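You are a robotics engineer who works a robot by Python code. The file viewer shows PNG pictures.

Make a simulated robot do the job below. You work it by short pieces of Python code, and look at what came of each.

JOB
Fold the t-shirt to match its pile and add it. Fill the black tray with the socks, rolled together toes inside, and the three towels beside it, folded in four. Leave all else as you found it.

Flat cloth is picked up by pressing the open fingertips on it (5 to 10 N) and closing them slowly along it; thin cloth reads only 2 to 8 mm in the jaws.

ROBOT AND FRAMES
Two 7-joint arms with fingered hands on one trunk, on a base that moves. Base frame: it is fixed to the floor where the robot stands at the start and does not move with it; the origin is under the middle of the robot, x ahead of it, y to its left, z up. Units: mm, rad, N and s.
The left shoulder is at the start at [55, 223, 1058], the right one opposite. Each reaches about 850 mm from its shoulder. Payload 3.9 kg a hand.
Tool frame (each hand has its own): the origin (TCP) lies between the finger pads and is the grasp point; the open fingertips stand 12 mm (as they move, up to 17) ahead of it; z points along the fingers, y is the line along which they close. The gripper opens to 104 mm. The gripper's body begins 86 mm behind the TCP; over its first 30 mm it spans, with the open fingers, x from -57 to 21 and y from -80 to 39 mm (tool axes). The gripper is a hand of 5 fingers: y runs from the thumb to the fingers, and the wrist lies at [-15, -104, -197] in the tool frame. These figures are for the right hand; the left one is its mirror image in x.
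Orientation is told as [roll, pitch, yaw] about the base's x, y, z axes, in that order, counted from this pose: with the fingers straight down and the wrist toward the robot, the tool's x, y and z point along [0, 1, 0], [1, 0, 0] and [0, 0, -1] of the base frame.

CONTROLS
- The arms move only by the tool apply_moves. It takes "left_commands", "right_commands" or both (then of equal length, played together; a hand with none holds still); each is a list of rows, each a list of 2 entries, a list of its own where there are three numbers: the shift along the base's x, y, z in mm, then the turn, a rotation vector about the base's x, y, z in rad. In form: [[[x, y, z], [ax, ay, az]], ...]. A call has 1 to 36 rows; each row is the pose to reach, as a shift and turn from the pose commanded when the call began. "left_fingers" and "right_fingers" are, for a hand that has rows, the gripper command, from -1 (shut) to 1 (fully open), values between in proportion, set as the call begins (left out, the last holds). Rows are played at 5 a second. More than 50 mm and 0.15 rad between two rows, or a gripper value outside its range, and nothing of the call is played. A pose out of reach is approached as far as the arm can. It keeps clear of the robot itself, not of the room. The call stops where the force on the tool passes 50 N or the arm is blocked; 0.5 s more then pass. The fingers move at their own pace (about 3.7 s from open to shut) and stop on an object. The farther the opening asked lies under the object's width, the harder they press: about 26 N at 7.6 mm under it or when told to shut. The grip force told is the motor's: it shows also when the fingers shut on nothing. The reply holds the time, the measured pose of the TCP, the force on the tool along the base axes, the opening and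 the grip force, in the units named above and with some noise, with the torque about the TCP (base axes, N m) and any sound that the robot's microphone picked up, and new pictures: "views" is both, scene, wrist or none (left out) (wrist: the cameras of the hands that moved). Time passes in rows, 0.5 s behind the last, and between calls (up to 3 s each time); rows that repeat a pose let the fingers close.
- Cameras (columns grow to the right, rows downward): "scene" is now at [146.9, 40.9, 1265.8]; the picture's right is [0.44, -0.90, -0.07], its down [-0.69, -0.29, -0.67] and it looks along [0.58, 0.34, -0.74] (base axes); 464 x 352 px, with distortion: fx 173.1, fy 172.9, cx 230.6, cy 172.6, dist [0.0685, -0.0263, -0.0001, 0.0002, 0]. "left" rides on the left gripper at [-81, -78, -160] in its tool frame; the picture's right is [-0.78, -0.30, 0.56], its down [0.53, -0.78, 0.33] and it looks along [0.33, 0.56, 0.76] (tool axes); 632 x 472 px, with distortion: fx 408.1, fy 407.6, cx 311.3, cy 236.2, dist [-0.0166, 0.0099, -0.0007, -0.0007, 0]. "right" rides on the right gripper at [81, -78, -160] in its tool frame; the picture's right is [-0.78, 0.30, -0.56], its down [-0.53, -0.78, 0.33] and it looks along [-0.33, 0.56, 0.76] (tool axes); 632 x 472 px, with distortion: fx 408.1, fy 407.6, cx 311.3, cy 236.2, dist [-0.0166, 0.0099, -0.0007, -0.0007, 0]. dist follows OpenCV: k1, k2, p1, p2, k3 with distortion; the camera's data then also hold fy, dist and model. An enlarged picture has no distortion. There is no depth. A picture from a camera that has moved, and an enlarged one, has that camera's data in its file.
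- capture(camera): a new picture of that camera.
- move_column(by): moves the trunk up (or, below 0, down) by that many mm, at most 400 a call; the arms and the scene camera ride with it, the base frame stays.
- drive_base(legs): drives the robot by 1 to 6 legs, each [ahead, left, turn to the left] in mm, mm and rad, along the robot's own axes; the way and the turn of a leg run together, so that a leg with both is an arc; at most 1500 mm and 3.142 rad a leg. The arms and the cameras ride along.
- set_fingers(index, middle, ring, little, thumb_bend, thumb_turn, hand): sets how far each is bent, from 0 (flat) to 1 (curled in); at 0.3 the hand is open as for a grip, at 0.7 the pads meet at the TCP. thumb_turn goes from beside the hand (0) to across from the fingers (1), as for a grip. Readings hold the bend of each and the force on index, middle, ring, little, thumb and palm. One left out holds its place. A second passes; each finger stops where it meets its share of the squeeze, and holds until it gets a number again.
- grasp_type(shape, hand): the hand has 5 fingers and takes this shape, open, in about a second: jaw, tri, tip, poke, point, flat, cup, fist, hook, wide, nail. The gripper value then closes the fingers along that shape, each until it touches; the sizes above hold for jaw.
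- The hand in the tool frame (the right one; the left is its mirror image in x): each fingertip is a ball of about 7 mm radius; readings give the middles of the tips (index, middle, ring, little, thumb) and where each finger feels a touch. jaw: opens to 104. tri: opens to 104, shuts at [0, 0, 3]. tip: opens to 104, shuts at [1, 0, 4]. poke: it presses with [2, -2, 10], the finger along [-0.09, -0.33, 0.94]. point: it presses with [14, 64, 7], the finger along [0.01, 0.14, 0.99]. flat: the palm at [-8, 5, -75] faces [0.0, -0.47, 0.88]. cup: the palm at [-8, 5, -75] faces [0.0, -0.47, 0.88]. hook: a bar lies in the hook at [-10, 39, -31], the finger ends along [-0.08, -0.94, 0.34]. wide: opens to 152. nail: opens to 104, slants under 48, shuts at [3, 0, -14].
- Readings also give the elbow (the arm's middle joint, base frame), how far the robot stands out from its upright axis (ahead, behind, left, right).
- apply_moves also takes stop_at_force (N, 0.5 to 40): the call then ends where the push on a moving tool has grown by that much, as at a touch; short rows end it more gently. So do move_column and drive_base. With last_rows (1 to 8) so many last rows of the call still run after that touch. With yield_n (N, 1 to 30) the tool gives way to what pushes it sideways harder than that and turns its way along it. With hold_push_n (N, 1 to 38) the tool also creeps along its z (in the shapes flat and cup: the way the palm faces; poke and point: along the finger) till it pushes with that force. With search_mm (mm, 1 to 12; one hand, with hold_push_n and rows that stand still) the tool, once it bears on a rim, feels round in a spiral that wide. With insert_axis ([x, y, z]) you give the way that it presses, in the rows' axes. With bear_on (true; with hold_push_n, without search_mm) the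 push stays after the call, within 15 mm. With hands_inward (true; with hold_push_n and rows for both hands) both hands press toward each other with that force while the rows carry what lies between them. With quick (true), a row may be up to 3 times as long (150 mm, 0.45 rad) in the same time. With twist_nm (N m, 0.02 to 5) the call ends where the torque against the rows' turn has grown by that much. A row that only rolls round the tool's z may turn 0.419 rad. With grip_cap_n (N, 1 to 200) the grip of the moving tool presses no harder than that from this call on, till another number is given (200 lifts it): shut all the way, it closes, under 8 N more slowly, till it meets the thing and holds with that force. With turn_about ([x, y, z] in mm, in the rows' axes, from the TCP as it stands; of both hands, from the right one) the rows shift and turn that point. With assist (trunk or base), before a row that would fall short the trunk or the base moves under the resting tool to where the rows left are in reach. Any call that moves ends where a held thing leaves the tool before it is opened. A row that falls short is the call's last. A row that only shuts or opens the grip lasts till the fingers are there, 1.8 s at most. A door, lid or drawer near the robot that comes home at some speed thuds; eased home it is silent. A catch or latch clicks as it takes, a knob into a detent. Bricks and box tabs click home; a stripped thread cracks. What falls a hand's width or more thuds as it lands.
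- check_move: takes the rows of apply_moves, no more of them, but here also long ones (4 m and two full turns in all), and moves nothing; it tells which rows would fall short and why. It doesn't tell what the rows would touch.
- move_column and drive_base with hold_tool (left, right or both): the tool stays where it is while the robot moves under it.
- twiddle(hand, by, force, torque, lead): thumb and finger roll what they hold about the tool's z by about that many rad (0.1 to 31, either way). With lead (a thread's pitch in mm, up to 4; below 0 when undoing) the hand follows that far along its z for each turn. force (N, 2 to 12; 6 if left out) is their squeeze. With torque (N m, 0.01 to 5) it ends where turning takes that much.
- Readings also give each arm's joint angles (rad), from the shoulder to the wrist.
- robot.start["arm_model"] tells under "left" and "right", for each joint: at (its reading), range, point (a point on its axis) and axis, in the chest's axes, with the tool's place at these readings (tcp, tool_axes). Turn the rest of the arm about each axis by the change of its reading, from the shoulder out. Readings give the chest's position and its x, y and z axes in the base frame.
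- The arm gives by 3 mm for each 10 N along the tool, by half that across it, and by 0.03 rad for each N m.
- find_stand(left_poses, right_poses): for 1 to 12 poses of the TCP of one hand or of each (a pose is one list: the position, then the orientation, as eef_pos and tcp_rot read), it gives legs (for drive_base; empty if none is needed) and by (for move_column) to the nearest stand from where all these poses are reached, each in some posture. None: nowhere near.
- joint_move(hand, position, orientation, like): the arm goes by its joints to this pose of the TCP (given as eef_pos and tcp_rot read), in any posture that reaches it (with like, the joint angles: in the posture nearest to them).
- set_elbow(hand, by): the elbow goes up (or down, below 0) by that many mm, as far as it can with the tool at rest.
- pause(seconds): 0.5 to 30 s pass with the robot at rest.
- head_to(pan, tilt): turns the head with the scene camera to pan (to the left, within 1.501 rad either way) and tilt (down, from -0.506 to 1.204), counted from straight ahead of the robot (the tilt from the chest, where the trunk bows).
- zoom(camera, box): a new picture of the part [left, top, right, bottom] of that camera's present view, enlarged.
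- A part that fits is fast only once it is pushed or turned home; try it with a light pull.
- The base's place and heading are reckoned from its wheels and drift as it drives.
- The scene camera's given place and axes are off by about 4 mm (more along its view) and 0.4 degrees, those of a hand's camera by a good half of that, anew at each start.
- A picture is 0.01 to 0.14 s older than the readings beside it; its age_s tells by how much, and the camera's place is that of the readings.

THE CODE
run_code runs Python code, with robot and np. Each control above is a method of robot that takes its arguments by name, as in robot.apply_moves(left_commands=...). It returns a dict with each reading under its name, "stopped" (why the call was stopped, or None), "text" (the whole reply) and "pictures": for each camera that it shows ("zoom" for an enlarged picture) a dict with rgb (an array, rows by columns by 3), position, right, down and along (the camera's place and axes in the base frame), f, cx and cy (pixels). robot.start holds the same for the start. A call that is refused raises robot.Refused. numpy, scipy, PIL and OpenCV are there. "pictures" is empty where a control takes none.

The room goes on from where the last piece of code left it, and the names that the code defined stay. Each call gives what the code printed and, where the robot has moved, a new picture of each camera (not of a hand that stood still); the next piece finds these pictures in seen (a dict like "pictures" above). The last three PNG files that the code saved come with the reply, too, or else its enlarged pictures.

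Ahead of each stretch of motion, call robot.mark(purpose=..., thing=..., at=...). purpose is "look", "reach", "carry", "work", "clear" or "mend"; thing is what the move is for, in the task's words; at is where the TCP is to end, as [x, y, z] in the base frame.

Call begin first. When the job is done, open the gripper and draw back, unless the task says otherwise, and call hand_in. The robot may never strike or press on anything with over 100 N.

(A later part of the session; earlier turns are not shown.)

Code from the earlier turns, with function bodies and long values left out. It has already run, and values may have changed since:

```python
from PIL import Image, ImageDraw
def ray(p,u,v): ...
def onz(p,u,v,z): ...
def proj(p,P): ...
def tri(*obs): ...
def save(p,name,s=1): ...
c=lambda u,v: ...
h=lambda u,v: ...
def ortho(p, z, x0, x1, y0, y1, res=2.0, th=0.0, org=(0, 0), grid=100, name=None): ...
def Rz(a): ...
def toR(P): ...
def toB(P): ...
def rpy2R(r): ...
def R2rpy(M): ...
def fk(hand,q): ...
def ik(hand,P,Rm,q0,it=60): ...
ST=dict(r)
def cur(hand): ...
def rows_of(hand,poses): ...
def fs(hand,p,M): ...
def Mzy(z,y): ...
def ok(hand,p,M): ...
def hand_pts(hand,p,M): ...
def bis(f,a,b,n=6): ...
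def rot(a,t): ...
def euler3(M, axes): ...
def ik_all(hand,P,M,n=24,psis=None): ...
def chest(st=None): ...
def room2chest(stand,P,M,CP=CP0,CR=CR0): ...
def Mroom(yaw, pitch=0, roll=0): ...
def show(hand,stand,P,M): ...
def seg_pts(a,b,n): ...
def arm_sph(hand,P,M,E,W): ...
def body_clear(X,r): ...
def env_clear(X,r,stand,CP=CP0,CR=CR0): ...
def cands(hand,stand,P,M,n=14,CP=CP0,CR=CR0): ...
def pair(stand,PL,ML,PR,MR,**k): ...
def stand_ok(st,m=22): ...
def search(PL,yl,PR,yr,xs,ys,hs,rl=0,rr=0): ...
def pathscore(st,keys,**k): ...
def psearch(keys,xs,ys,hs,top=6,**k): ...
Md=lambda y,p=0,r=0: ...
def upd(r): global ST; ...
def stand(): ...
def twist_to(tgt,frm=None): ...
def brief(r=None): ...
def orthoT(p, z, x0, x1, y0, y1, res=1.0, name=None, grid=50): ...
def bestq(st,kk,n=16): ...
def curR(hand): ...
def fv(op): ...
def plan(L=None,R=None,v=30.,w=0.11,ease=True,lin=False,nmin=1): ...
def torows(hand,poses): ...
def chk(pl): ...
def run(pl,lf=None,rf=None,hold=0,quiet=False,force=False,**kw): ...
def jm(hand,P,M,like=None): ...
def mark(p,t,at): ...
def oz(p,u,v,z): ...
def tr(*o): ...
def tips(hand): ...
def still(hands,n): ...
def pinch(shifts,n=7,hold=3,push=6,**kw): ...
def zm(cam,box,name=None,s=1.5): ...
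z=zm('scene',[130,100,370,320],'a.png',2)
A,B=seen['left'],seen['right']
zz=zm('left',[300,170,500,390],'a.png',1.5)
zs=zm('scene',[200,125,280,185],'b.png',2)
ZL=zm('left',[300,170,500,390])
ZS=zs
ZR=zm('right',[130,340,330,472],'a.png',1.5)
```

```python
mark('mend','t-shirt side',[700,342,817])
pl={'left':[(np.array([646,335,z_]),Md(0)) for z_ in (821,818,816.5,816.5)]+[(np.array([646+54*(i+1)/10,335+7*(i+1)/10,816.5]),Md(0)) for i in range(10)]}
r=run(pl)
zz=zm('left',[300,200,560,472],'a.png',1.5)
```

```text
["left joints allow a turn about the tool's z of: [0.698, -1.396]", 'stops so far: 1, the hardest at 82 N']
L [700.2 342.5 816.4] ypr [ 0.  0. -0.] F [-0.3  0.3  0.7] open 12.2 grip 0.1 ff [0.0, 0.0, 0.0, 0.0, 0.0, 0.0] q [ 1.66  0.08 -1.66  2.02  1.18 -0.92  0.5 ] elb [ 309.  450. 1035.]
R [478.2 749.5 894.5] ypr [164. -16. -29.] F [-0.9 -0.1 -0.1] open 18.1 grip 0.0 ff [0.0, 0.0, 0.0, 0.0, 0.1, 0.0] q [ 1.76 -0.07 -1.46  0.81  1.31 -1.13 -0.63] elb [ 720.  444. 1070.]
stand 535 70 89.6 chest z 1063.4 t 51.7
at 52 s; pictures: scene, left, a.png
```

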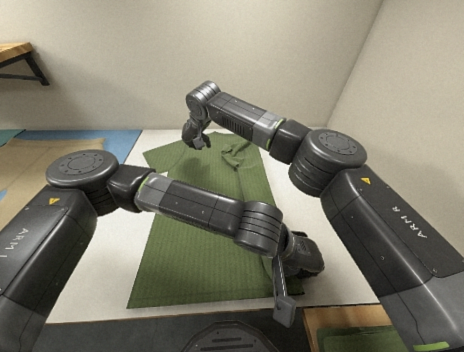

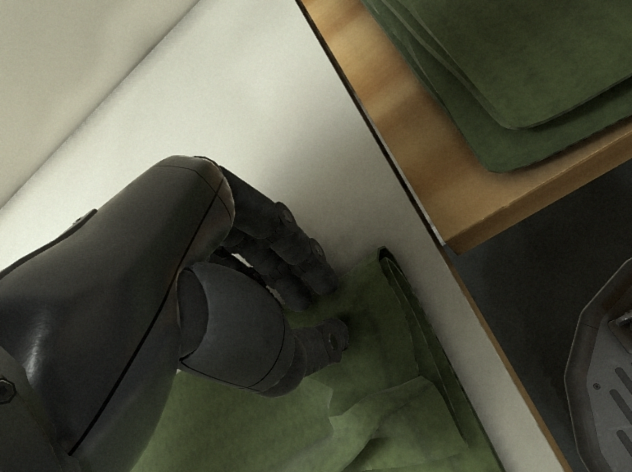

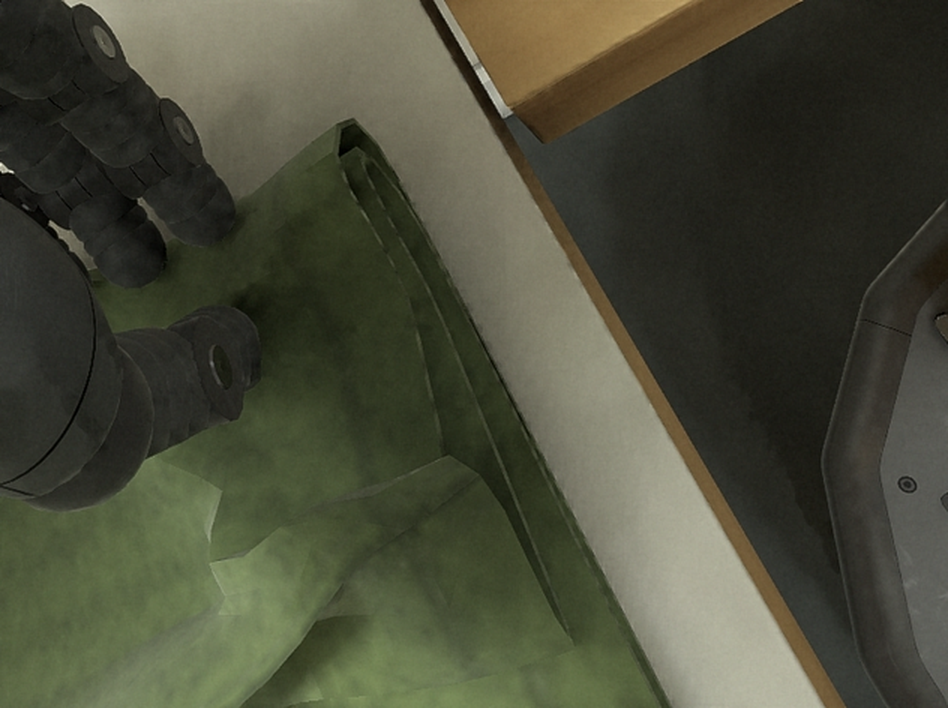

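```python
mark('mend','t-shirt sleeve',[584,828,865])
MR=Md(160,3,-25)
pl=plan(L=[([695,345,870],Md(0)),([560,430,930],Md(12)),([380,600,930],Md(40)),([260,790,900],Md(70,0,0))],
        R=[([490,760,897],Md(163,-12,-28)),([520,780,895],Md(162,-6,-27)),([550,797,885],Md(161,0,-26)),(np.array([584,828,824])-45*MR[:,2],MR)],v=38)
print(chk(pl))
r=run(pl,rf=34)
z=zm('scene',[130,100,370,320],'a.png',2)
```

```text
['every row is in reach']
["left joints allow a turn about the tool's z of: [0.524, -1.571]", "right joints allow a turn about the tool's z of: [2.269, -0.349]", 'stops so far: 1, the hardest at 82 N']
L [260.4 789.5 900.6] ypr [70. -0.  0.] F [0. 0. 0.] open 12.2 grip 0.1 ff [0.0, 0.0, 0.0, 0.0, 0.1, 0.1] q [ 1.77  0.63 -1.49  0.93  1.56 -1.03 -0.05] elb [ 139.  401. 1071.]
R [578.9 809.5 865. ] ypr [160.   3. -25.] F [-0.3  0.  -0.2] open 32.9 grip 0.0 ff [0.1, 0.0, 0.0, 0.0, 0.0, 0.1] q [ 1.59  0.21 -1.26  0.85  1.42 -0.88 -0.81] elb [ 812.  439. 1019.]
stand 535 70 89.6 chest z 1063.7 t 57.0
at 57 s; pictures: scene, right, left, a.png
```

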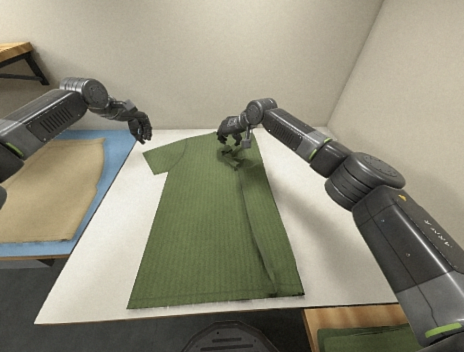

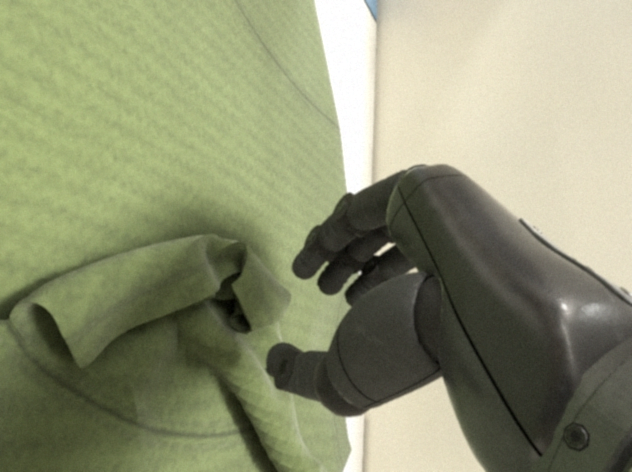

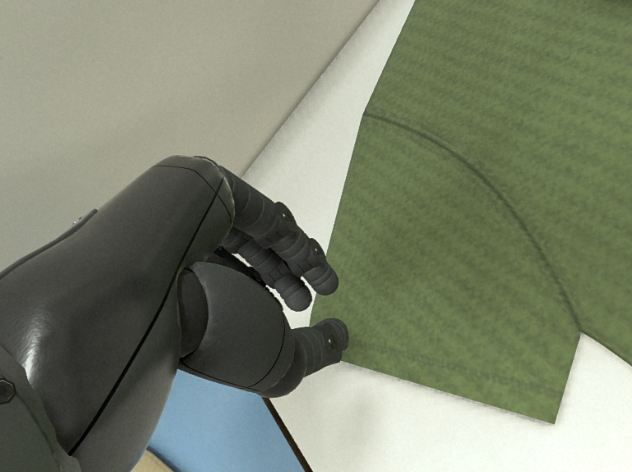

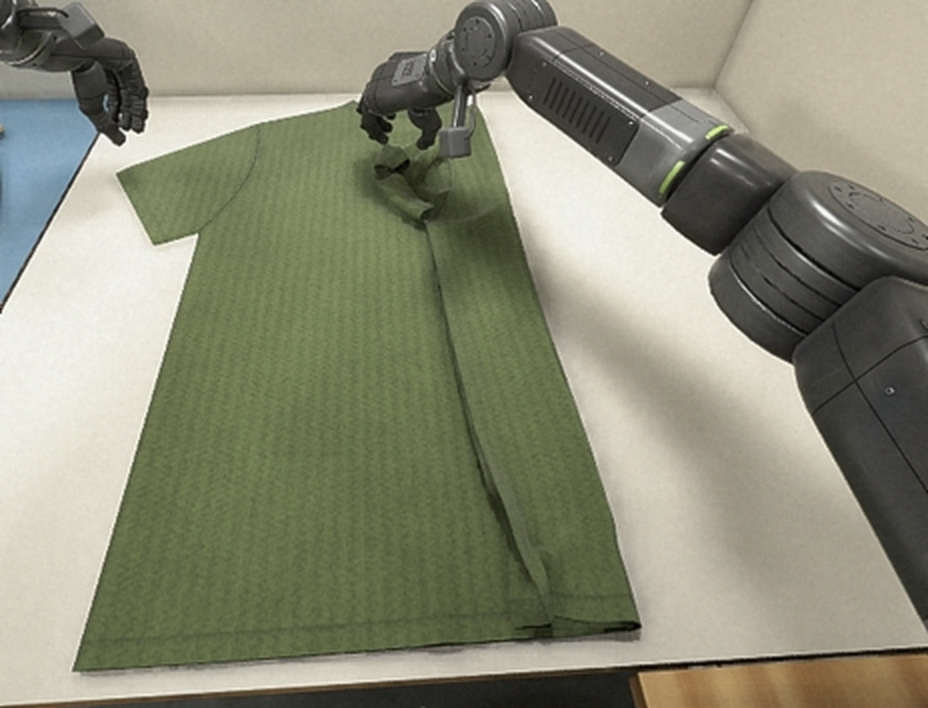

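```python
B=seen['right']
ZR2=zm('right',[170,210,350,390],'a.png',1.5)
def marks(p,pts,name,s=1.5):
    I=Image.fromarray(p['rgb']).resize((int(p['rgb'].shape[1]*s),int(p['rgb'].shape[0]*s)),Image.LANCZOS);d=ImageDraw.Draw(I)
    for i,uv in enumerate(proj(p,toB(np.array(pts,float)))):
        if np.isnan(uv).any(): continue
        u,v=uv*s; d.ellipse([u-4,v-4,u+4,v+4],outline=(255,0,0)); d.text((u+5,v-5),str(i),fill=(255,255,0))
    I.save(name)
marks(ZR2,[[588,826.6,819.6],[559,792.5,834],[540.6,812,820]],'a.png')
```

```text
at 57 s; pictures: a.png
```

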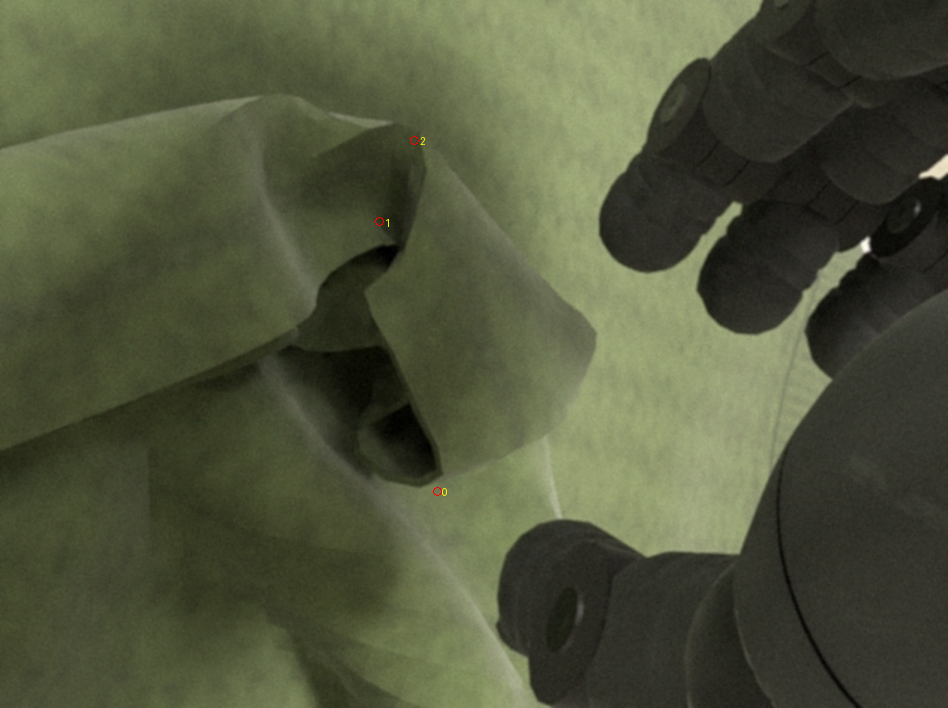

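```python
print('tip',tr((ZR,432/1.5,622/1.5),(ZR2,441/1.5,474/1.5),(ZS,375/2,286/2)))
print('mid',tr((ZR,402/1.5,446/1.5),(ZR2,366/1.5,290/1.5)))
print('far',tr((ZR,662/1.5,425/1.5),(ZR2,596/1.5,340/1.5)))
print('lowcorner',tr((B,79,365),(ZS,457/2,455/2)))
print(tips('right'))
```

```text
tip (array([586.7, 822.9, 822.7]), [0.4, 0.7, 1.0])
mid (array([563.9, 805.8, 820. ]), [0.4, 0.4])
far (array([558.6, 864.3, 816.8]), [0.7, 0.7])
lowcorner (array([610.1, 738.6, 813.4]), [0.1, 0.1])
[[554.9 815.  859.9]
 [560.8 829.2 867.2]
 [565.2 841.3 878.8]
 [567.1 849.3 895.9]
 [602.7 802.1 861.1]]
at 57 s; pictures: none, as the robot has not moved
```

```python
mark('mend','t-shirt sleeve',[578,822,823])
r=run(plan(R=[([578,822,823],MR)],v=14),quiet=True)
r=run(still(['right'],9),rf=0,grip_cap_n=10,force=True)
r=run(plan(R=[([566,822,850],MR),([545,822,875],Md(160,-3,-27))],v=16))
ZR3=zm('right',[60,170,380,472],'a.png',1.5)
```

```text
["right joints allow a turn about the tool's z of: [2.094, -0.175]", 'stops so far: 1, the hardest at 82 N']
L [259.9 790.  900.4] ypr [70. -0.  0.] F [-0.1  0.   0. ] open 12.2 grip 0.1 ff [0.1, 0.0, 0.0, 0.0, 0.0, 0.0] q [ 1.77  0.62 -1.48  0.92  1.56 -1.03 -0.05] elb [ 140.  401. 1070.]
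R [578.4 822.3 823. ] ypr [160.   3. -25.] F [-0.5  0.   0. ] open 0.0 grip 9.4 ff [0.0, 0.1, 0.1, 0.1, 0.1, 0.0] q [ 1.53  0.14 -1.23  0.69  1.45 -0.83 -0.96] elb [ 789.  440. 1000.]
stand 535 70 89.6 chest z 1063.7 t 61.9
["right joints allow a turn about the tool's z of: [1.92, 0.0]", 'stops so far: 1, the hardest at 82 N']
L [260.1 790.1 900.4] ypr [70. -0.  0.] F [0.3 0.2 0.2] open 12.2 grip 0.0 ff [0.0, 0.0, 0.0, 0.0, 0.0, 0.0] q [ 1.77  0.62 -1.48  0.92  1.56 -1.03 -0.05] elb [ 140.  401. 1070.]
R [544.7 822.6 874.6] ypr [160.  -3. -27.] F [-0.8 -0.1 -0.2] open 0.0 grip 11.0 ff [0.0, 0.1, 0.0, 0.0, 0.0, 0.1] q [ 1.67  0.02 -1.32  0.59  1.42 -0.92 -0.88] elb [ 749.  446. 1043.]
stand 535 70 89.6 chest z 1063.4 t 63.8
at 64 s; pictures: scene, right, a.png
```

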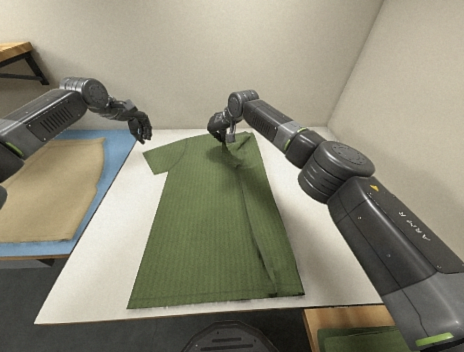

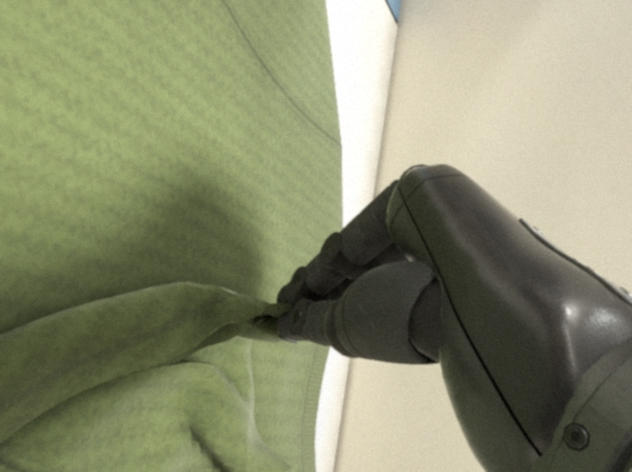

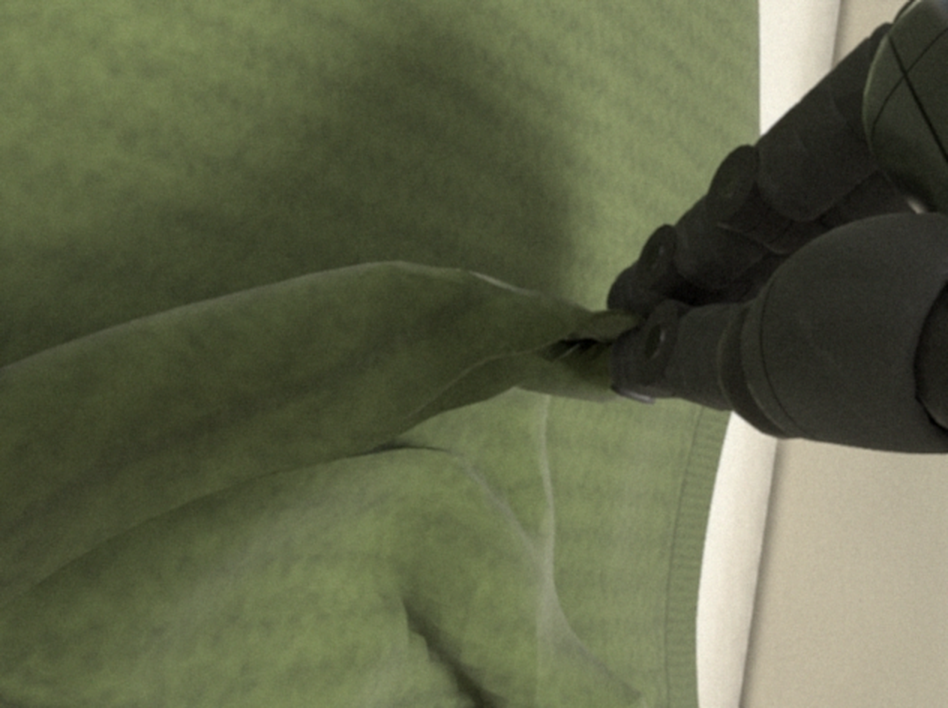

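```python
mark('mend','t-shirt sleeve',[492,828,826])
pl=plan(R=[([515,826,868],Md(150,-5,-30)),([492,830,828],Md(140,-5,-33))],v=14)
r=run(pl)
zs=zm('scene',[190,115,290,190],'b.png',2)
```

```text
['right hand would fall short: row 6, 7 (row 6: joint 2, 4 at its end (1 is at the shoulder); short by 11.0 mm and 0.035 rad; the last pose is in reach with the trunk moved by -150.0 mm; with assist the robot looks for a place from which the rows are in reach)']
Traceback (most recent call last):
  File "code35", line 4, in <module>
    r=run(pl)
  File "code18", line 44, in run
    print(c_); raise RuntimeError('would fall short')
               ^^^^^^^^^^^^^^^^^^^^^^^^^^^^^^^^^^^^^^
RuntimeError: would fall short
at 64 s; pictures: scene
```

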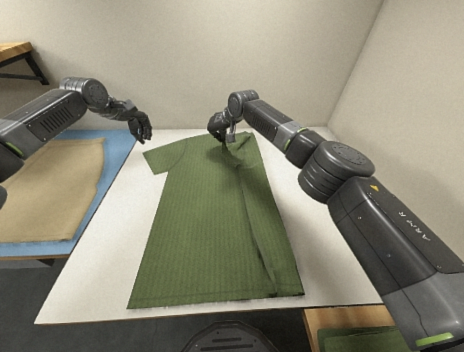

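```python
for ypr in [(150,5,-35),(155,10,-35),(150,12,-30),(160,5,-40)]:
    c_=cands('right',stand(),[492,830,826],Md(*ypr)); print(ypr,[(round(x[0]),round(x[1],1),x[2].round(2).tolist()) for x in c_[:1]])
pl=plan(R=[([515,826,868],Md(157,3,-32)),([492,830,827],Md(155,8,-36))],v=14)
r=run(pl)
zs=zm('scene',[190,115,290,190],'b.png',2)
```

```text
(150, 5, -35) [(75, np.float64(1.5), [1.58, -0.02, -1.49, 0.73, 0.99, -0.65, -0.27])]
(155, 10, -35) [(84, np.float64(1.5), [1.56, 0.05, -1.5, 0.8, 1.08, -0.53, -0.36])]
(150, 12, -30) [(83, np.float64(1.5), [1.56, 0.04, -1.5, 0.78, 1.11, -0.54, -0.27])]
(160, 5, -40) [(82, np.float64(1.5), [1.56, 0.04, -1.5, 0.8, 1.08, -0.55, -0.49])]
["right joints allow a turn about the tool's z of: [0.0, 0.0]", 'stops so far: 1, the hardest at 82 N']
L [259.8 790.2 900.2] ypr [70. -0.  0.] F [0.3 0.3 0.2] open 12.2 grip 0.0 ff [0.0, 0.0, 0.0, 0.1, 0.0, 0.1] q [ 1.77  0.62 -1.48  0.92  1.56 -1.03 -0.05] elb [ 140.  401. 1071.]
R [491.2 829.4 827.1] ypr [155.   8. -36.] F [-0.9  0.1  0. ] open 0.0 grip 10.2 ff [0.1, 0.1, 0.0, 0.0, 0.0, 0.0] q [ 1.55  0.03 -1.47  0.78  1.06 -0.56 -0.39] elb [ 752.  441. 1003.]
stand 535 69 89.6 chest z 1064.0 t 65.8
at 67 s; pictures: scene, right, b.png
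```

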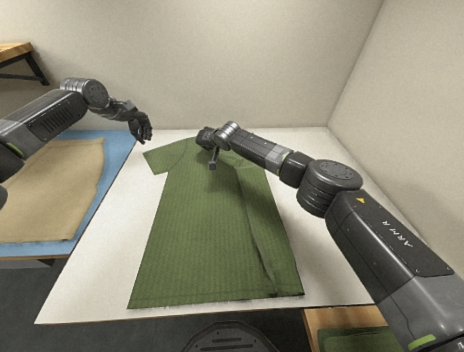

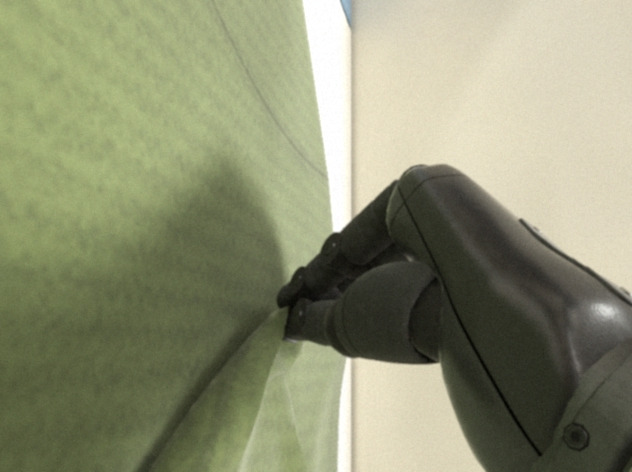

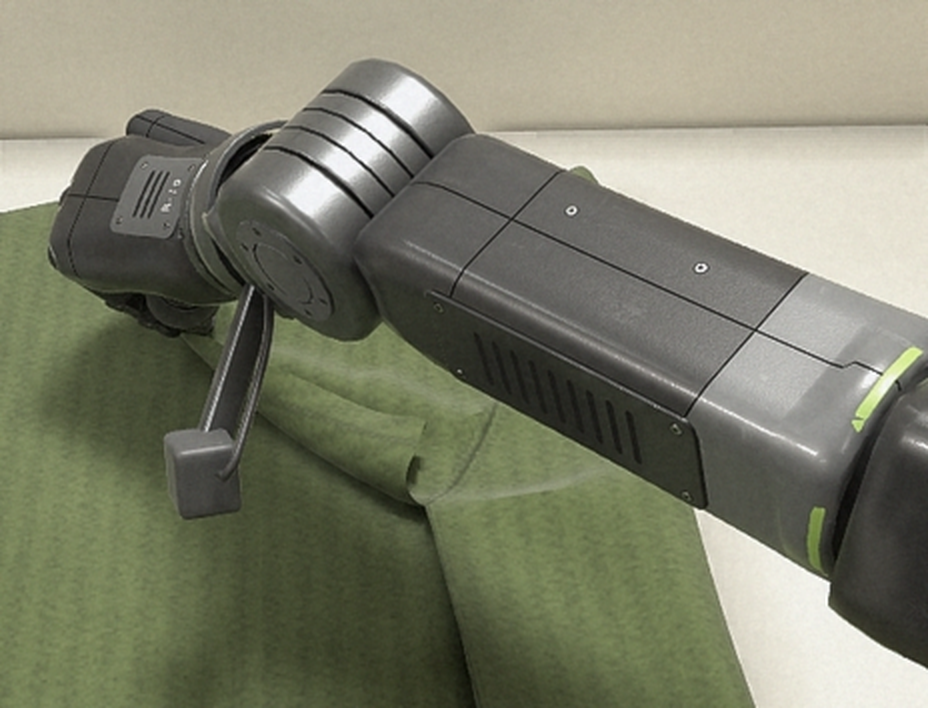

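```python
print('L sleeve',[oz(seen_left:=robot.capture(camera='left')['pictures']['left'],u,v,802) for u,v in [(555,423),(341,360),(309,327),(363,114),(580,332)]])
for yr in [135,150,180,210,225,245,260]:
    print(yr,pathscore(stand(),[([230,834,815],Md(80,2,5),[347,330,814],Md(yr)),([610,834,828],Md(30,10,35),[545,330,824],Md(yr,10))]))
```

```text
L sleeve [array([288., 702., 802.]), array([219.9, 813.8, 802. ]), array([216.6, 851.4, 802. ]), array([375.2, 947.7, 802. ]), array([332.5, 721.5, 802. ])]
135 [16, -999]
150 [6, -999]
180 [33, 36]
210 [72, 71]
225 [62, 71]
245 [42, 71]
260 [25, 46]
at 67 s; pictures: none, as the robot has not moved
```

```python
mark('clear','t-shirt sleeve',[490,815,870])
p,M=curR('right')
pl={'right':[(p+[0,0,-2],M)]*3+[(p+[0,-2,6],M),(p+[0,-6,22],M),(p+[0,-14,45],M)]}
r=run(pl,rf=26,quiet=True)
mark('reach','t-shirt left side',[345,333,860])
pl=plan(L=[([245,805,895],Md(73,0,2)),([232,820,880],Md(77,1,4)),([224,828,858],Md(80,2,6))],
        R=[([460,640,920],Md(180,5,-15)),([390,430,915],Md(225,0,0)),([345,333,860],Md(255,1,0))],v=40)
print(chk(pl))
r=run(pl,lf=26)
z=zm('scene',[130,100,370,320],'a.png',2)
```

```text
['every row is in reach']
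["left joints allow a turn about the tool's z of: [0.349, -1.047]", "right joints allow a turn about the tool's z of: [2.443, -0.349]", 'stops so far: 1, the hardest at 82 N']
L [224.2 828.  857.7] ypr [80.  2.  6.] F [0.1 0.2 0. ] open 25.2 grip 0.0 ff [0.0, 0.1, 0.1, 0.0, 0.0, 0.0] q [ 1.71  0.53 -1.55  0.74  1.4  -0.9   0.06] elb [ 166.  415. 1056.]
R [345.1 332.7 859.8] ypr [-105.    1.    0.] F [ 0.2 -0.4  0. ] open 27.0 grip 0.0 ff [0.1, 0.1, 0.1, 0.0, 0.0, 0.0] q [ 1.67 -0.24 -1.52  1.38  2.14 -1.43 -1.29] elb [ 663.  431. 1043.]
stand 535 70 89.6 chest z 1065.0 t 72.6
at 73 s; pictures: scene, right, left, a.png
```

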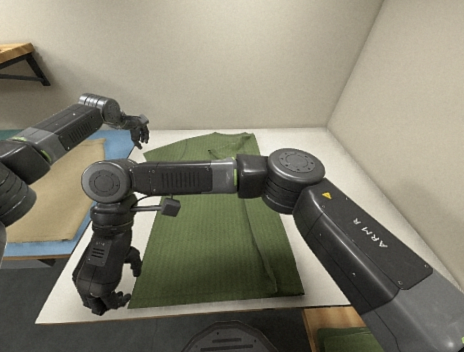

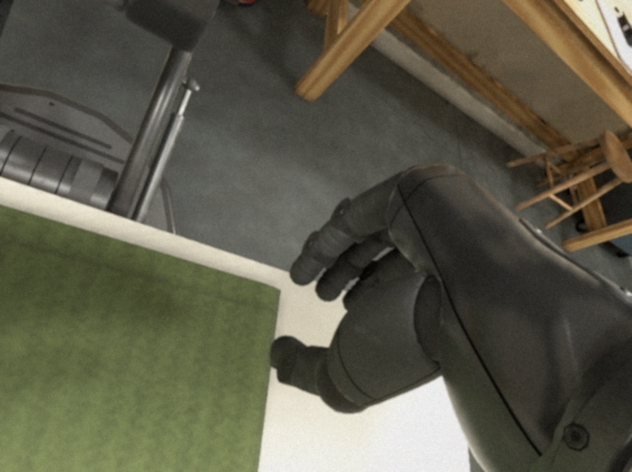

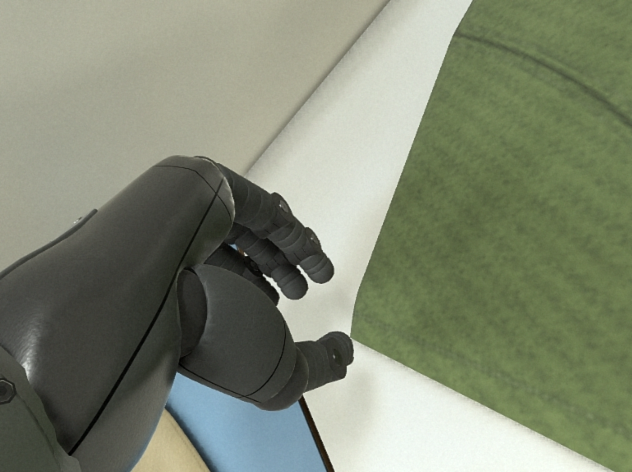

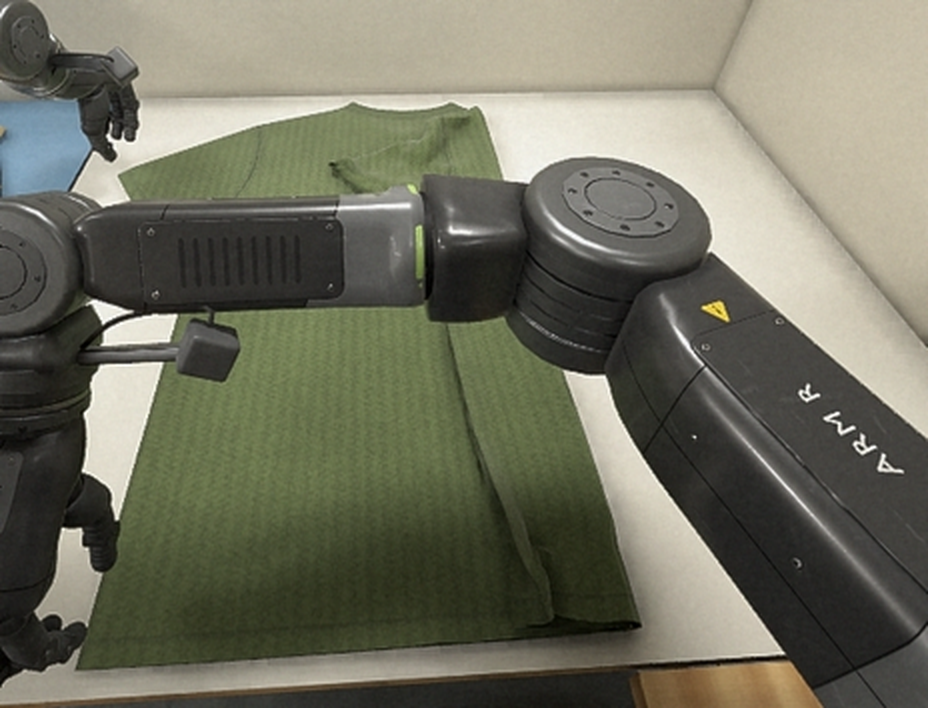

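```python
A,B=seen['left'],seen['right']
print('tip',oz(A,351,337,802),oz(A,357,292,802),oz(A,500,412,802),'hem',oz(B,280,289,802),oz(B,258,471,802),oz(B,0,206,802))
print(tips('left'),tips('right'))
print([oz(z,u/2,v/2,806) for u,v in [(478,108),(500,172),(567,372),(600,490),(640,628)]])
```

```text
tip [205.5 837.8 802. ] [224.1 857.5 802. ] [251.6 761.9 802. ] hem [329.4 302.8 802. ] [329.8 402.8 802. ] [478.5 302.5 802. ]
[[233.3 846.4 853.5]
 [216.6 850.  854.9]
 [200.8 854.1 861. ]
 [187.3 856.5 874.8]
 [220.5 809.  854.2]] [[344.7 312.3 855.7]
 [328.8 315.9 855.5]
 [312.2 320.  859.3]
 [297.8 323.2 872.2]
 [350.6 353.4 857.7]]
[array([701.8, 972.9, 806. ]), array([706.7, 816.1, 806. ]), array([714.7, 511.4, 806. ]), array([712.3, 402. , 806. ]), array([711.2, 308.4, 806. ])]
at 73 s; pictures: none, as the robot has not moved
```

```python
for ypr in [(80,25,30),(70,25,35),(60,20,35),(45,15,35),(60,30,30)]:
    print(ypr,pathscore(stand(),[([664,833,826],Md(*ypr),[545,340,822],Md(262,0,-30))]))
mark('reach','t-shirt left side',[338,328,814])
r=run(plan(L=[([223,833,817],Md(80,2,4))],R=[([338,328,816.5],Md(261,2,0))],v=10),hold=4,hold_push_n=4)
print(tips('left'),tips('right'))
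```

```text
(80, 25, 30) [-999]
(70, 25, 35) [-999]
(60, 20, 35) [-999]
(45, 15, 35) [10]
(60, 30, 30) [15]
["left joints allow a turn about the tool's z of: [0.175, -0.873]", "right joints allow a turn about the tool's z of: [2.793, -0.175]", 'stops so far: 1, the hardest at 82 N']
L [222.7 833.1 814.5] ypr [80.  2.  4.] F [-0.7  0.4  3.8] open 24.8 grip 0.1 ff [0.1, 0.0, 0.0, 0.1, 0.1, 0.1] q [ 1.62  0.49 -1.5   0.64  1.44 -0.83 -0.02] elb [ 178.  420. 1030.]
R [337.6 327.2 813.1] ypr [-99.   2.  -0.] F [0.7 0.1 2.3] open 21.8 grip 1.1 ff [0.0, 0.0, 0.0, 0.1, 0.1, 0.1] q [ 1.57 -0.3  -1.57  1.3   2.08 -1.46 -1.44] elb [ 645.  421. 1011.]
stand 535 69 89.6 chest z 1064.9 t 75.2
[[231.9 851.5 810.6]
 [215.2 855.  811.4]
 [199.1 859.2 816.8]
 [185.1 861.6 830.1]
 [219.1 812.  810.8]] [[341.8 311.6 810.4]
 [323.5 310.5 810.5]
 [308.6 319.4 812.6]
 [292.8 320.8 825.4]
 [341.4 343.8 811.1]]
at 75 s; pictures: scene, right, left
```

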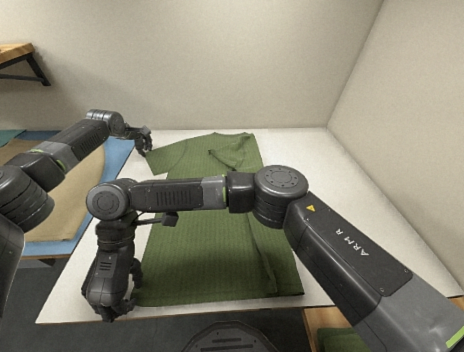

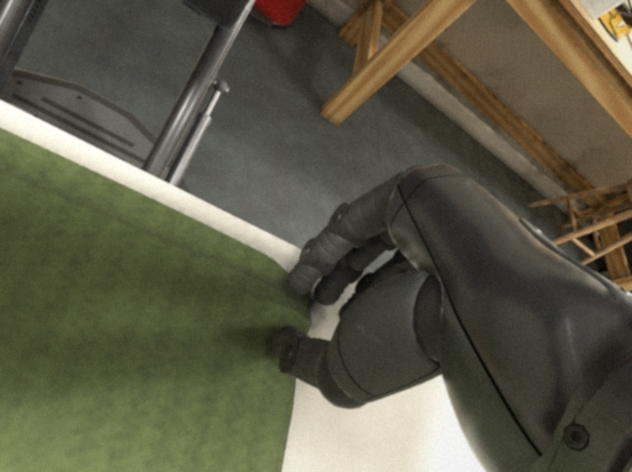

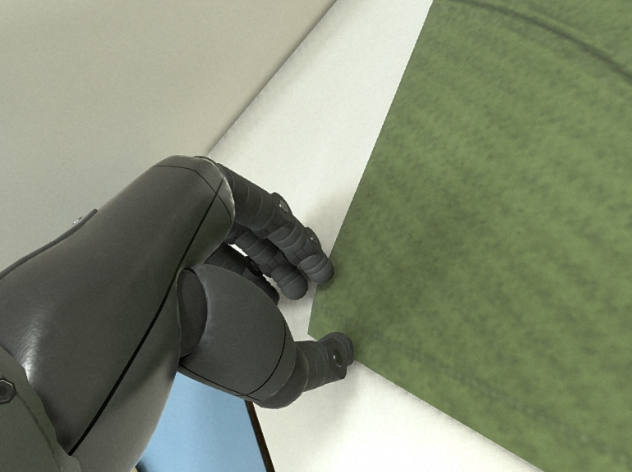

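```python
def pinch(shifts,n=5,hold=3,cap=10,up=1.0):
    pl={}
    for k,s in shifts.items():
        p,M=curR(k); y=M[:,1].copy(); y[2]=0; y/=np.linalg.norm(y)
        pl[k]=[(p+y*s*(i+1)/n,M) for i in range(n)]+[(p+y*s+[0,0,up],M)]*hold
    return run(pl,lf=0 if 'left' in pl else None,rf=0 if 'right' in pl else None,grip_cap_n=cap,force=True)
mark('work','t-shirt left side',[350,335,850])
r=pinch({'left':0,'right':-6})
if not r['stopped']:
    r=run(plan(L=[([238,833,885],Md(76,5,4))],R=[([345,333,850],Md(261,2,3))],v=16))
```

```text
["left joints allow a turn about the tool's z of: [0.175, -0.873]", "right joints allow a turn about the tool's z of: [2.967, -0.175]", 'stops so far: 1, the hardest at 82 N']
L [222.5 832.9 814. ] ypr [80.  2.  4.] F [ 0.2 -0.1  1.2] open 0.0 grip 9.8 ff [0.0, 0.1, 0.0, 0.0, 0.0, 0.0] q [ 1.62  0.5  -1.5   0.65  1.43 -0.83 -0.01] elb [ 177.  419. 1030.]
R [339.  334.  813.5] ypr [-99.   2.  -0.] F [ 0.5 -0.1  1.5] open 6.7 grip 10.2 ff [0.0, 0.0, 0.0, 0.0, 0.0, 0.0] q [ 1.57 -0.3  -1.57  1.28  2.08 -1.48 -1.45] elb [ 647.  422. 1011.]
stand 535 70 89.6 chest z 1065.0 t 78.3
["left joints allow a turn about the tool's z of: [0.349, -1.047]", "right joints allow a turn about the tool's z of: [2.443, -0.175]", 'stops so far: 1, the hardest at 82 N']
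L [237.9 833.4 884.2] ypr [76.  5.  4.] F [ 0.   0.  -0.1] open 0.0 grip 3.0 ff [0.0, 0.0, 0.0, 0.0, 0.0, 0.0] q [ 1.71  0.54 -1.45  0.76  1.43 -0.9  -0.03] elb [ 163.  414. 1057.]
R [344.8 332.8 849.3] ypr [-99.   2.   3.] F [ 0.2  0.  -0.1] open 6.3 grip 10.0 ff [0.0, 0.0, 0.0, 0.0, 0.0, 0.0] q [ 1.63 -0.31 -1.52  1.27  2.13 -1.56 -1.39] elb [ 642.  423. 1030.]
stand 535 70 89.6 chest z 1065.0 t 80.3
at 81 s; pictures: scene, right, left
```

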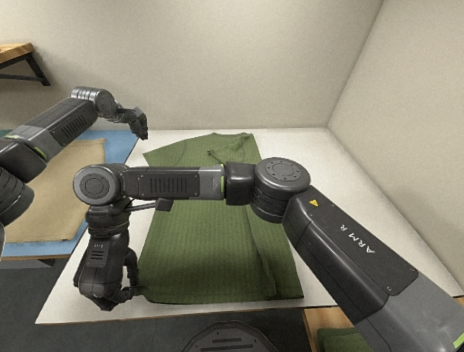

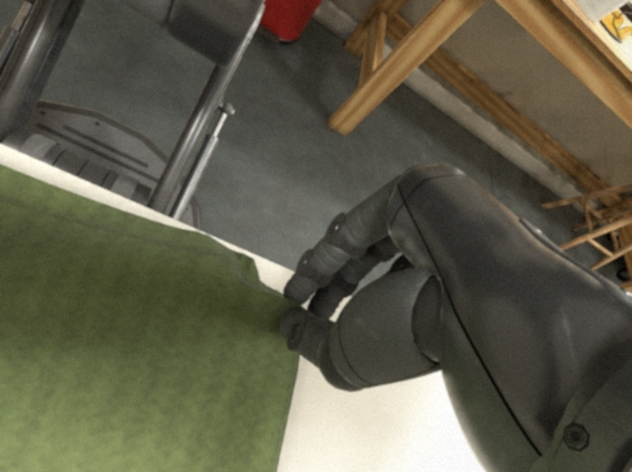

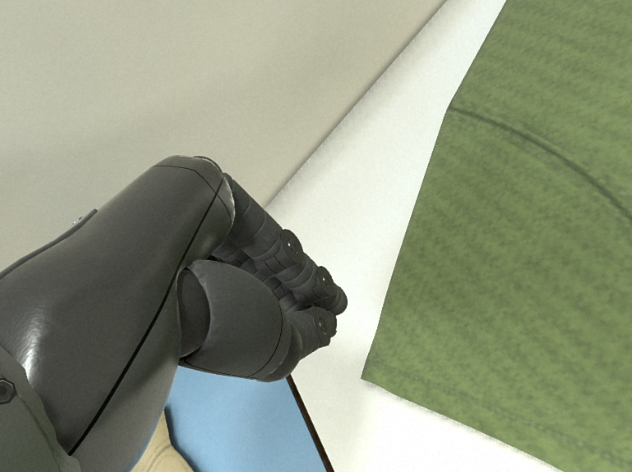

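```python
A=seen['left'];print('tip',oz(A,361,378,802),oz(A,373,339,802),oz(A,500,443,802), ST['left_fingertips'])
mark('mend','t-shirt sleeve',[236,832,814])
r=run(plan(L=[([236,832,817],Md(80,2,3))],v=9),lf=38,hold=5,hold_push_n=6,grip_cap_n=16)
print(tips('left'))
```

```text
tip [203.1 836.7 802. ] [224.4 850.6 802. ] [248.8 763.4 802. ] [[-7.2, 2.2, 3.9], [11.0, 3.1, 4.0], [28.2, 3.7, 1.7], [43.0, 6.3, -12.5], [2.2, -3.9, 2.1]]
["left joints allow a turn about the tool's z of: [0.175, -0.873]", 'stops so far: 1, the hardest at 82 N']
L [235.  832.6 813.2] ypr [80.  2.  3.] F [-0.8  0.6  5.8] open 37.7 grip 0.1 ff [0.0, 0.1, 0.0, 0.0, 0.1, 0.1] q [ 1.6   0.48 -1.44  0.65  1.38 -0.85  0.01] elb [ 182.  421. 1025.]
R [344.8 332.5 849.3] ypr [-99.   2.   3.] F [ 0.3  0.4 -0.1] open 6.3 grip 9.8 ff [0.0, 0.0, 0.0, 0.0, 0.0, 0.1] q [ 1.62 -0.31 -1.52  1.27  2.13 -1.56 -1.39] elb [ 641.  422. 1030.]
stand 535 70 89.6 chest z 1065.0 t 83.6
[[245.1 857.9 810.2]
 [227.9 860.2 810.1]
 [212.1 863.  815.3]
 [197.3 867.  829.6]
 [230.1 807.4 809.5]]
at 84 s; pictures: scene, left
```

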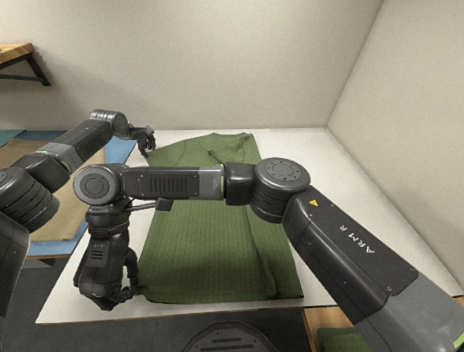

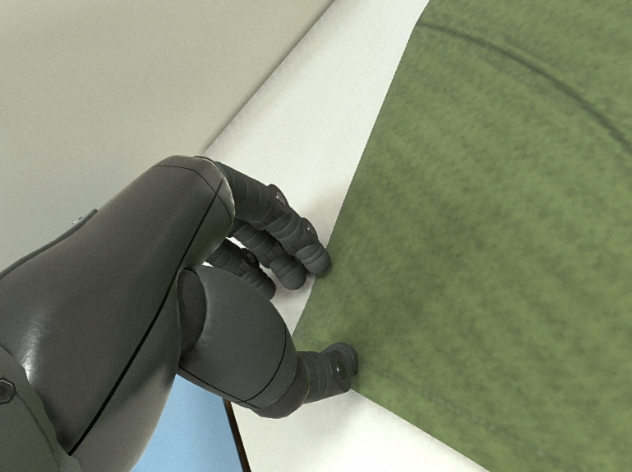

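```python
r=pinch({'left':0},n=8,hold=2,cap=12)
zz=zm('left',[240,220,440,420],'a.png',1.2)
if not r['stopped']:
    r=run(plan(L=[([246,833,872],Md(76,5,4))],v=16))
```

```text
["left joints allow a turn about the tool's z of: [0.175, -0.873]", 'stops so far: 1, the hardest at 82 N']
L [236.2 832.7 813.9] ypr [80.  2.  3.] F [ 0.4 -1.6  5.4] open 0.0 grip 11.8 ff [0.0, 0.0, 0.0, 0.1, 0.0, 0.0] q [ 1.6   0.48 -1.44  0.65  1.38 -0.85  0.01] elb [ 182.  421. 1025.]
R [345.2 332.7 849.5] ypr [-99.   2.   3.] F [ 0.4 -0.1  0. ] open 6.3 grip 10.4 ff [0.0, 0.1, 0.1, 0.1, 0.0, 0.1] q [ 1.62 -0.31 -1.52  1.27  2.13 -1.56 -1.39] elb [ 641.  422. 1030.]
stand 535 70 89.6 chest z 1065.0 t 87.8
["left joints allow a turn about the tool's z of: [0.349, -1.047]", 'stops so far: 1, the hardest at 82 N']
L [245.1 832.5 869.6] ypr [76.  5.  4.] F [ 0.4 -0.2 -0.3] open 0.0 grip 12.2 ff [0.0, 0.1, 0.1, 0.0, 0.0, 0.1] q [ 1.66  0.54 -1.4   0.78  1.36 -0.9  -0.  ] elb [ 163.  414. 1045.]
R [345.1 332.9 849.4] ypr [-99.   2.   3.] F [ 0.4 -0.2 -0.3] open 6.3 grip 10.0 ff [0.0, 0.0, 0.1, 0.1, 0.0, 0.0] q [ 1.63 -0.31 -1.51  1.27  2.13 -1.56 -1.39] elb [ 642.  423. 1030.]
stand 535 70 89.6 chest z 1065.0 t 89.4
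at 90 s; pictures: scene, left, a.png
```

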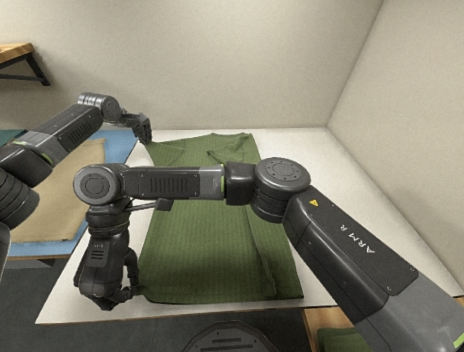

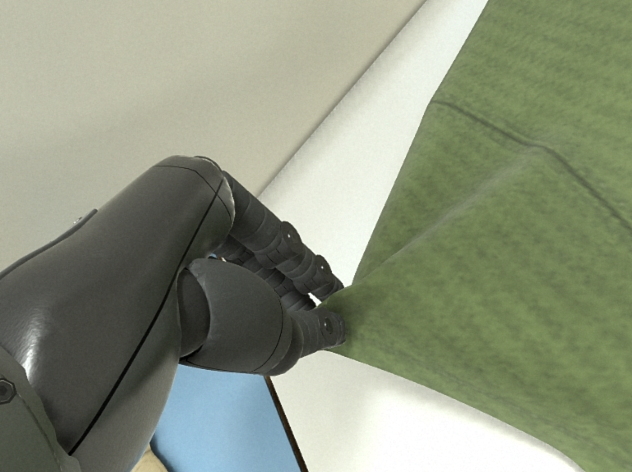

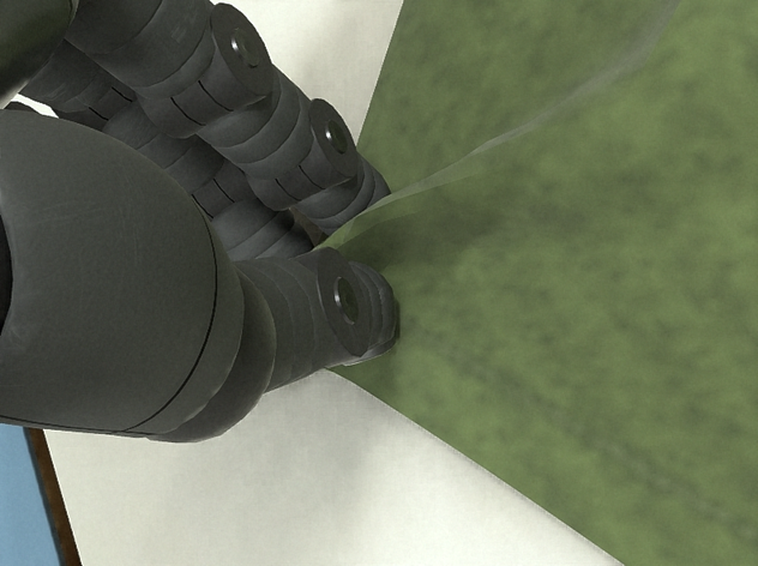

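```python
mark('work','t-shirt left side',[650,833,830])
Lw=[([310,833,940],Md(72,8,10)),([448,833,990],Md(64,13,20)),([585,833,935],Md(55,18,30)),([650,833,836],Md(50,22,36))]
Rw=[([378,333,880],Md(260,1,-5)),([445,333,900],Md(260,0,-16)),([512,334,880],Md(260,0,-27)),([545,335,824],Md(260,0,-36))]
pl=plan(L=Lw,R=Rw,v=24);print(chk(pl))
r=run(pl)
z=zm('scene',[130,100,370,320],'a.png',2)
```

```text
['every row is in reach']
["left joints allow a turn about the tool's z of: [0.349, -0.349]", "right joints allow a turn about the tool's z of: [1.222, -1.92]", 'stops so far: 1, the hardest at 82 N']
L [652.8 833.1 835.3] ypr [50. 22. 36.] F [-0.4 -0.4  0.4] open 0.0 grip 12.3 ff [0.1, 0.0, 0.0, 0.0, 0.1, 0.1] q [ 1.56 -0.26 -1.65  0.57  0.35 -0.69  0.72] elb [ 418.  429. 1003.]
R [545.3 334.6 824.5] ypr [-100.    0.  -36.] F [ 0.4 -0.6 -0.9] open 6.3 grip 9.8 ff [0.0, 0.0, 0.0, 0.1, 0.0, 0.0] q [ 1.32  0.7  -1.35  2.2   1.99 -1.17 -1.86] elb [958. 359. 958.]
stand 535 69 89.6 chest z 1063.5 t 97.4
at 98 s; pictures: scene, right, left, a.png
```

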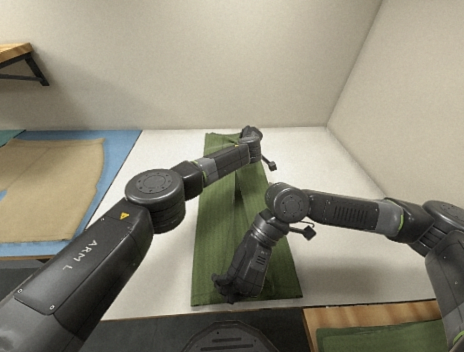

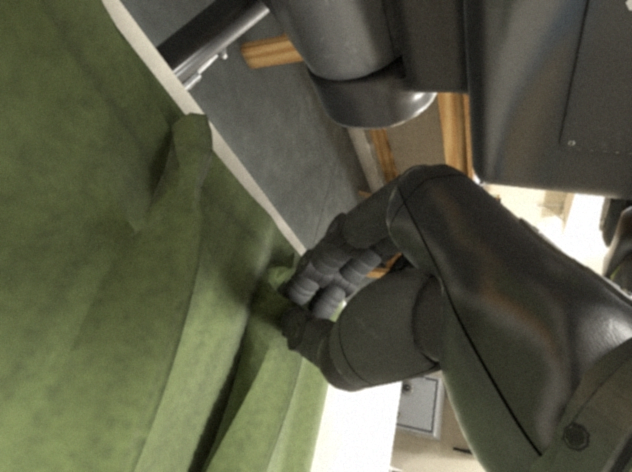

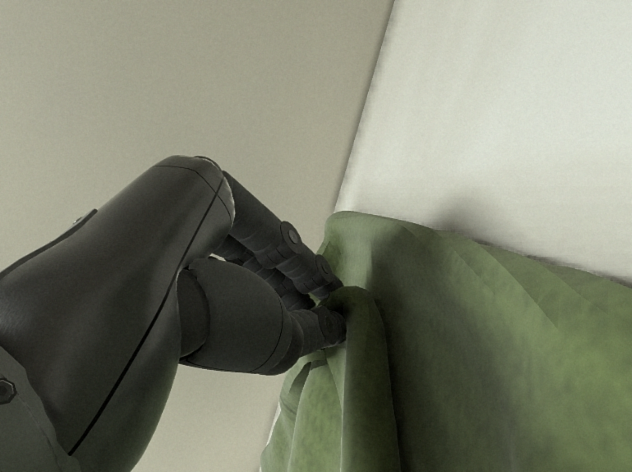

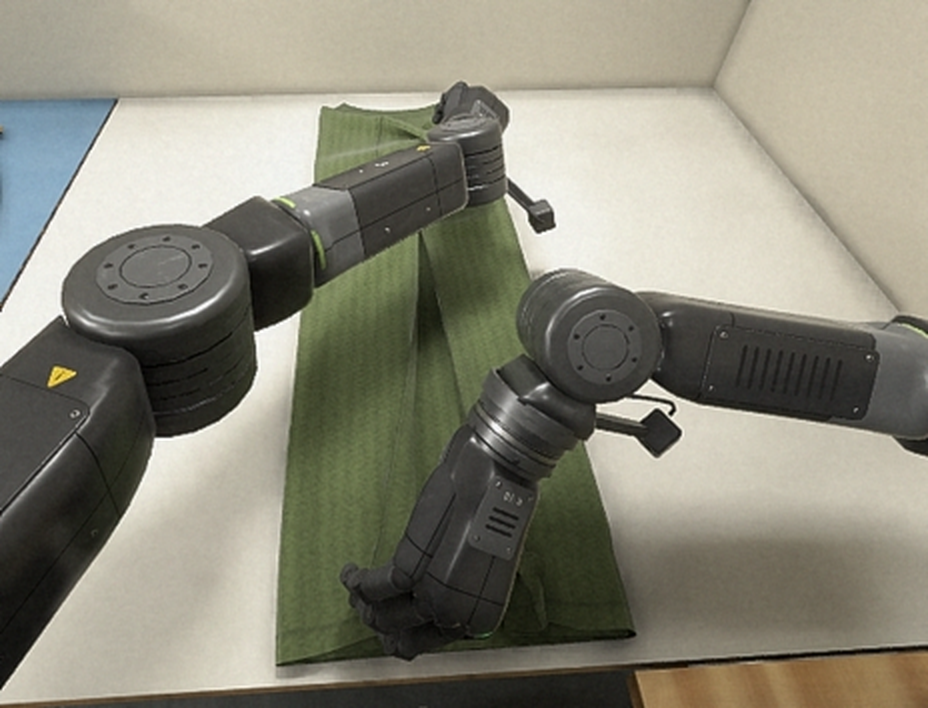

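```python
print([oz(z,u/2,v/2,806) for u,v in [(277,663),(290,430),(300,310),(315,170),(322,108)]])
print([oz(z,u/2,v/2,806) for u,v in [(635,635),(590,460),(520,240)]])
print(oz(seen['left'],632,285,806),oz(seen['left'],470,240,806),oz(seen['left'],340,211,815))
```

```text
[array([467. , 303.1, 806. ]), array([462.6, 466.5, 806. ]), array([462.4, 597. , 806. ]), array([466.5, 828.6, 806. ]), array([469.7, 978.8, 806. ])]
[array([708.3, 303.9, 806. ]), array([713.3, 425.3, 806. ]), array([708.6, 685.1, 806. ])]
[707.1 719.8 806. ] [705.8 780.  806. ] [697.4 939.3 815. ]
at 98 s; pictures: none, as the robot has not moved
```

```python
mark('mend','t-shirt left side',[608,833,832])
Lw=[([570,833,925],Md(55,18,28)),([450,833,972],Md(62,13,20)),([390,833,962],Md(66,11,16)),([470,833,955],Md(60,14,22)),([560,833,905],Md(55,18,30)),([608,833,830],Md(52,20,34))]
Rw=[([495,334,868],Md(260,0,-24)),([440,334,884],Md(260,0,-14)),([405,334,878],Md(260,0,-10)),([445,334,872],Md(260,0,-16)),([482,333,852],Md(260,0,-24)),([502,333,821],Md(260,0,-30))]
pl=plan(L=Lw,R=Rw,v=26)
r=run(pl)
z=zm('scene',[130,100,370,320],'a.png',2)
```

```text
["left joints allow a turn about the tool's z of: [0.349, -0.698]", "right joints allow a turn about the tool's z of: [1.571, -2.618]", 'stops so far: 1, the hardest at 82 N']
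L [605.3 833.4 830.2] ypr [52. 20. 34.] F [ 0.4 -0.2  0.3] open 0.0 grip 11.4 ff [0.1, 0.1, 0.0, 0.1, 0.1, 0.0] q [ 1.54 -0.1  -1.58  0.76  0.36 -0.76  0.68] elb [367. 441. 999.]
R [501.9 333.5 821.3] ypr [-100.   -0.  -30.] F [ 0.  -0.2  0. ] open 6.3 grip 9.9 ff [0.1, 0.0, 0.1, 0.0, 0.1, 0.0] q [ 1.39  0.51 -1.41  2.12  1.92 -1.17 -1.67] elb [904. 395. 962.]
stand 535 69 89.6 chest z 1064.0 t 106.0
at 107 s; pictures: scene, right, left, a.png
```

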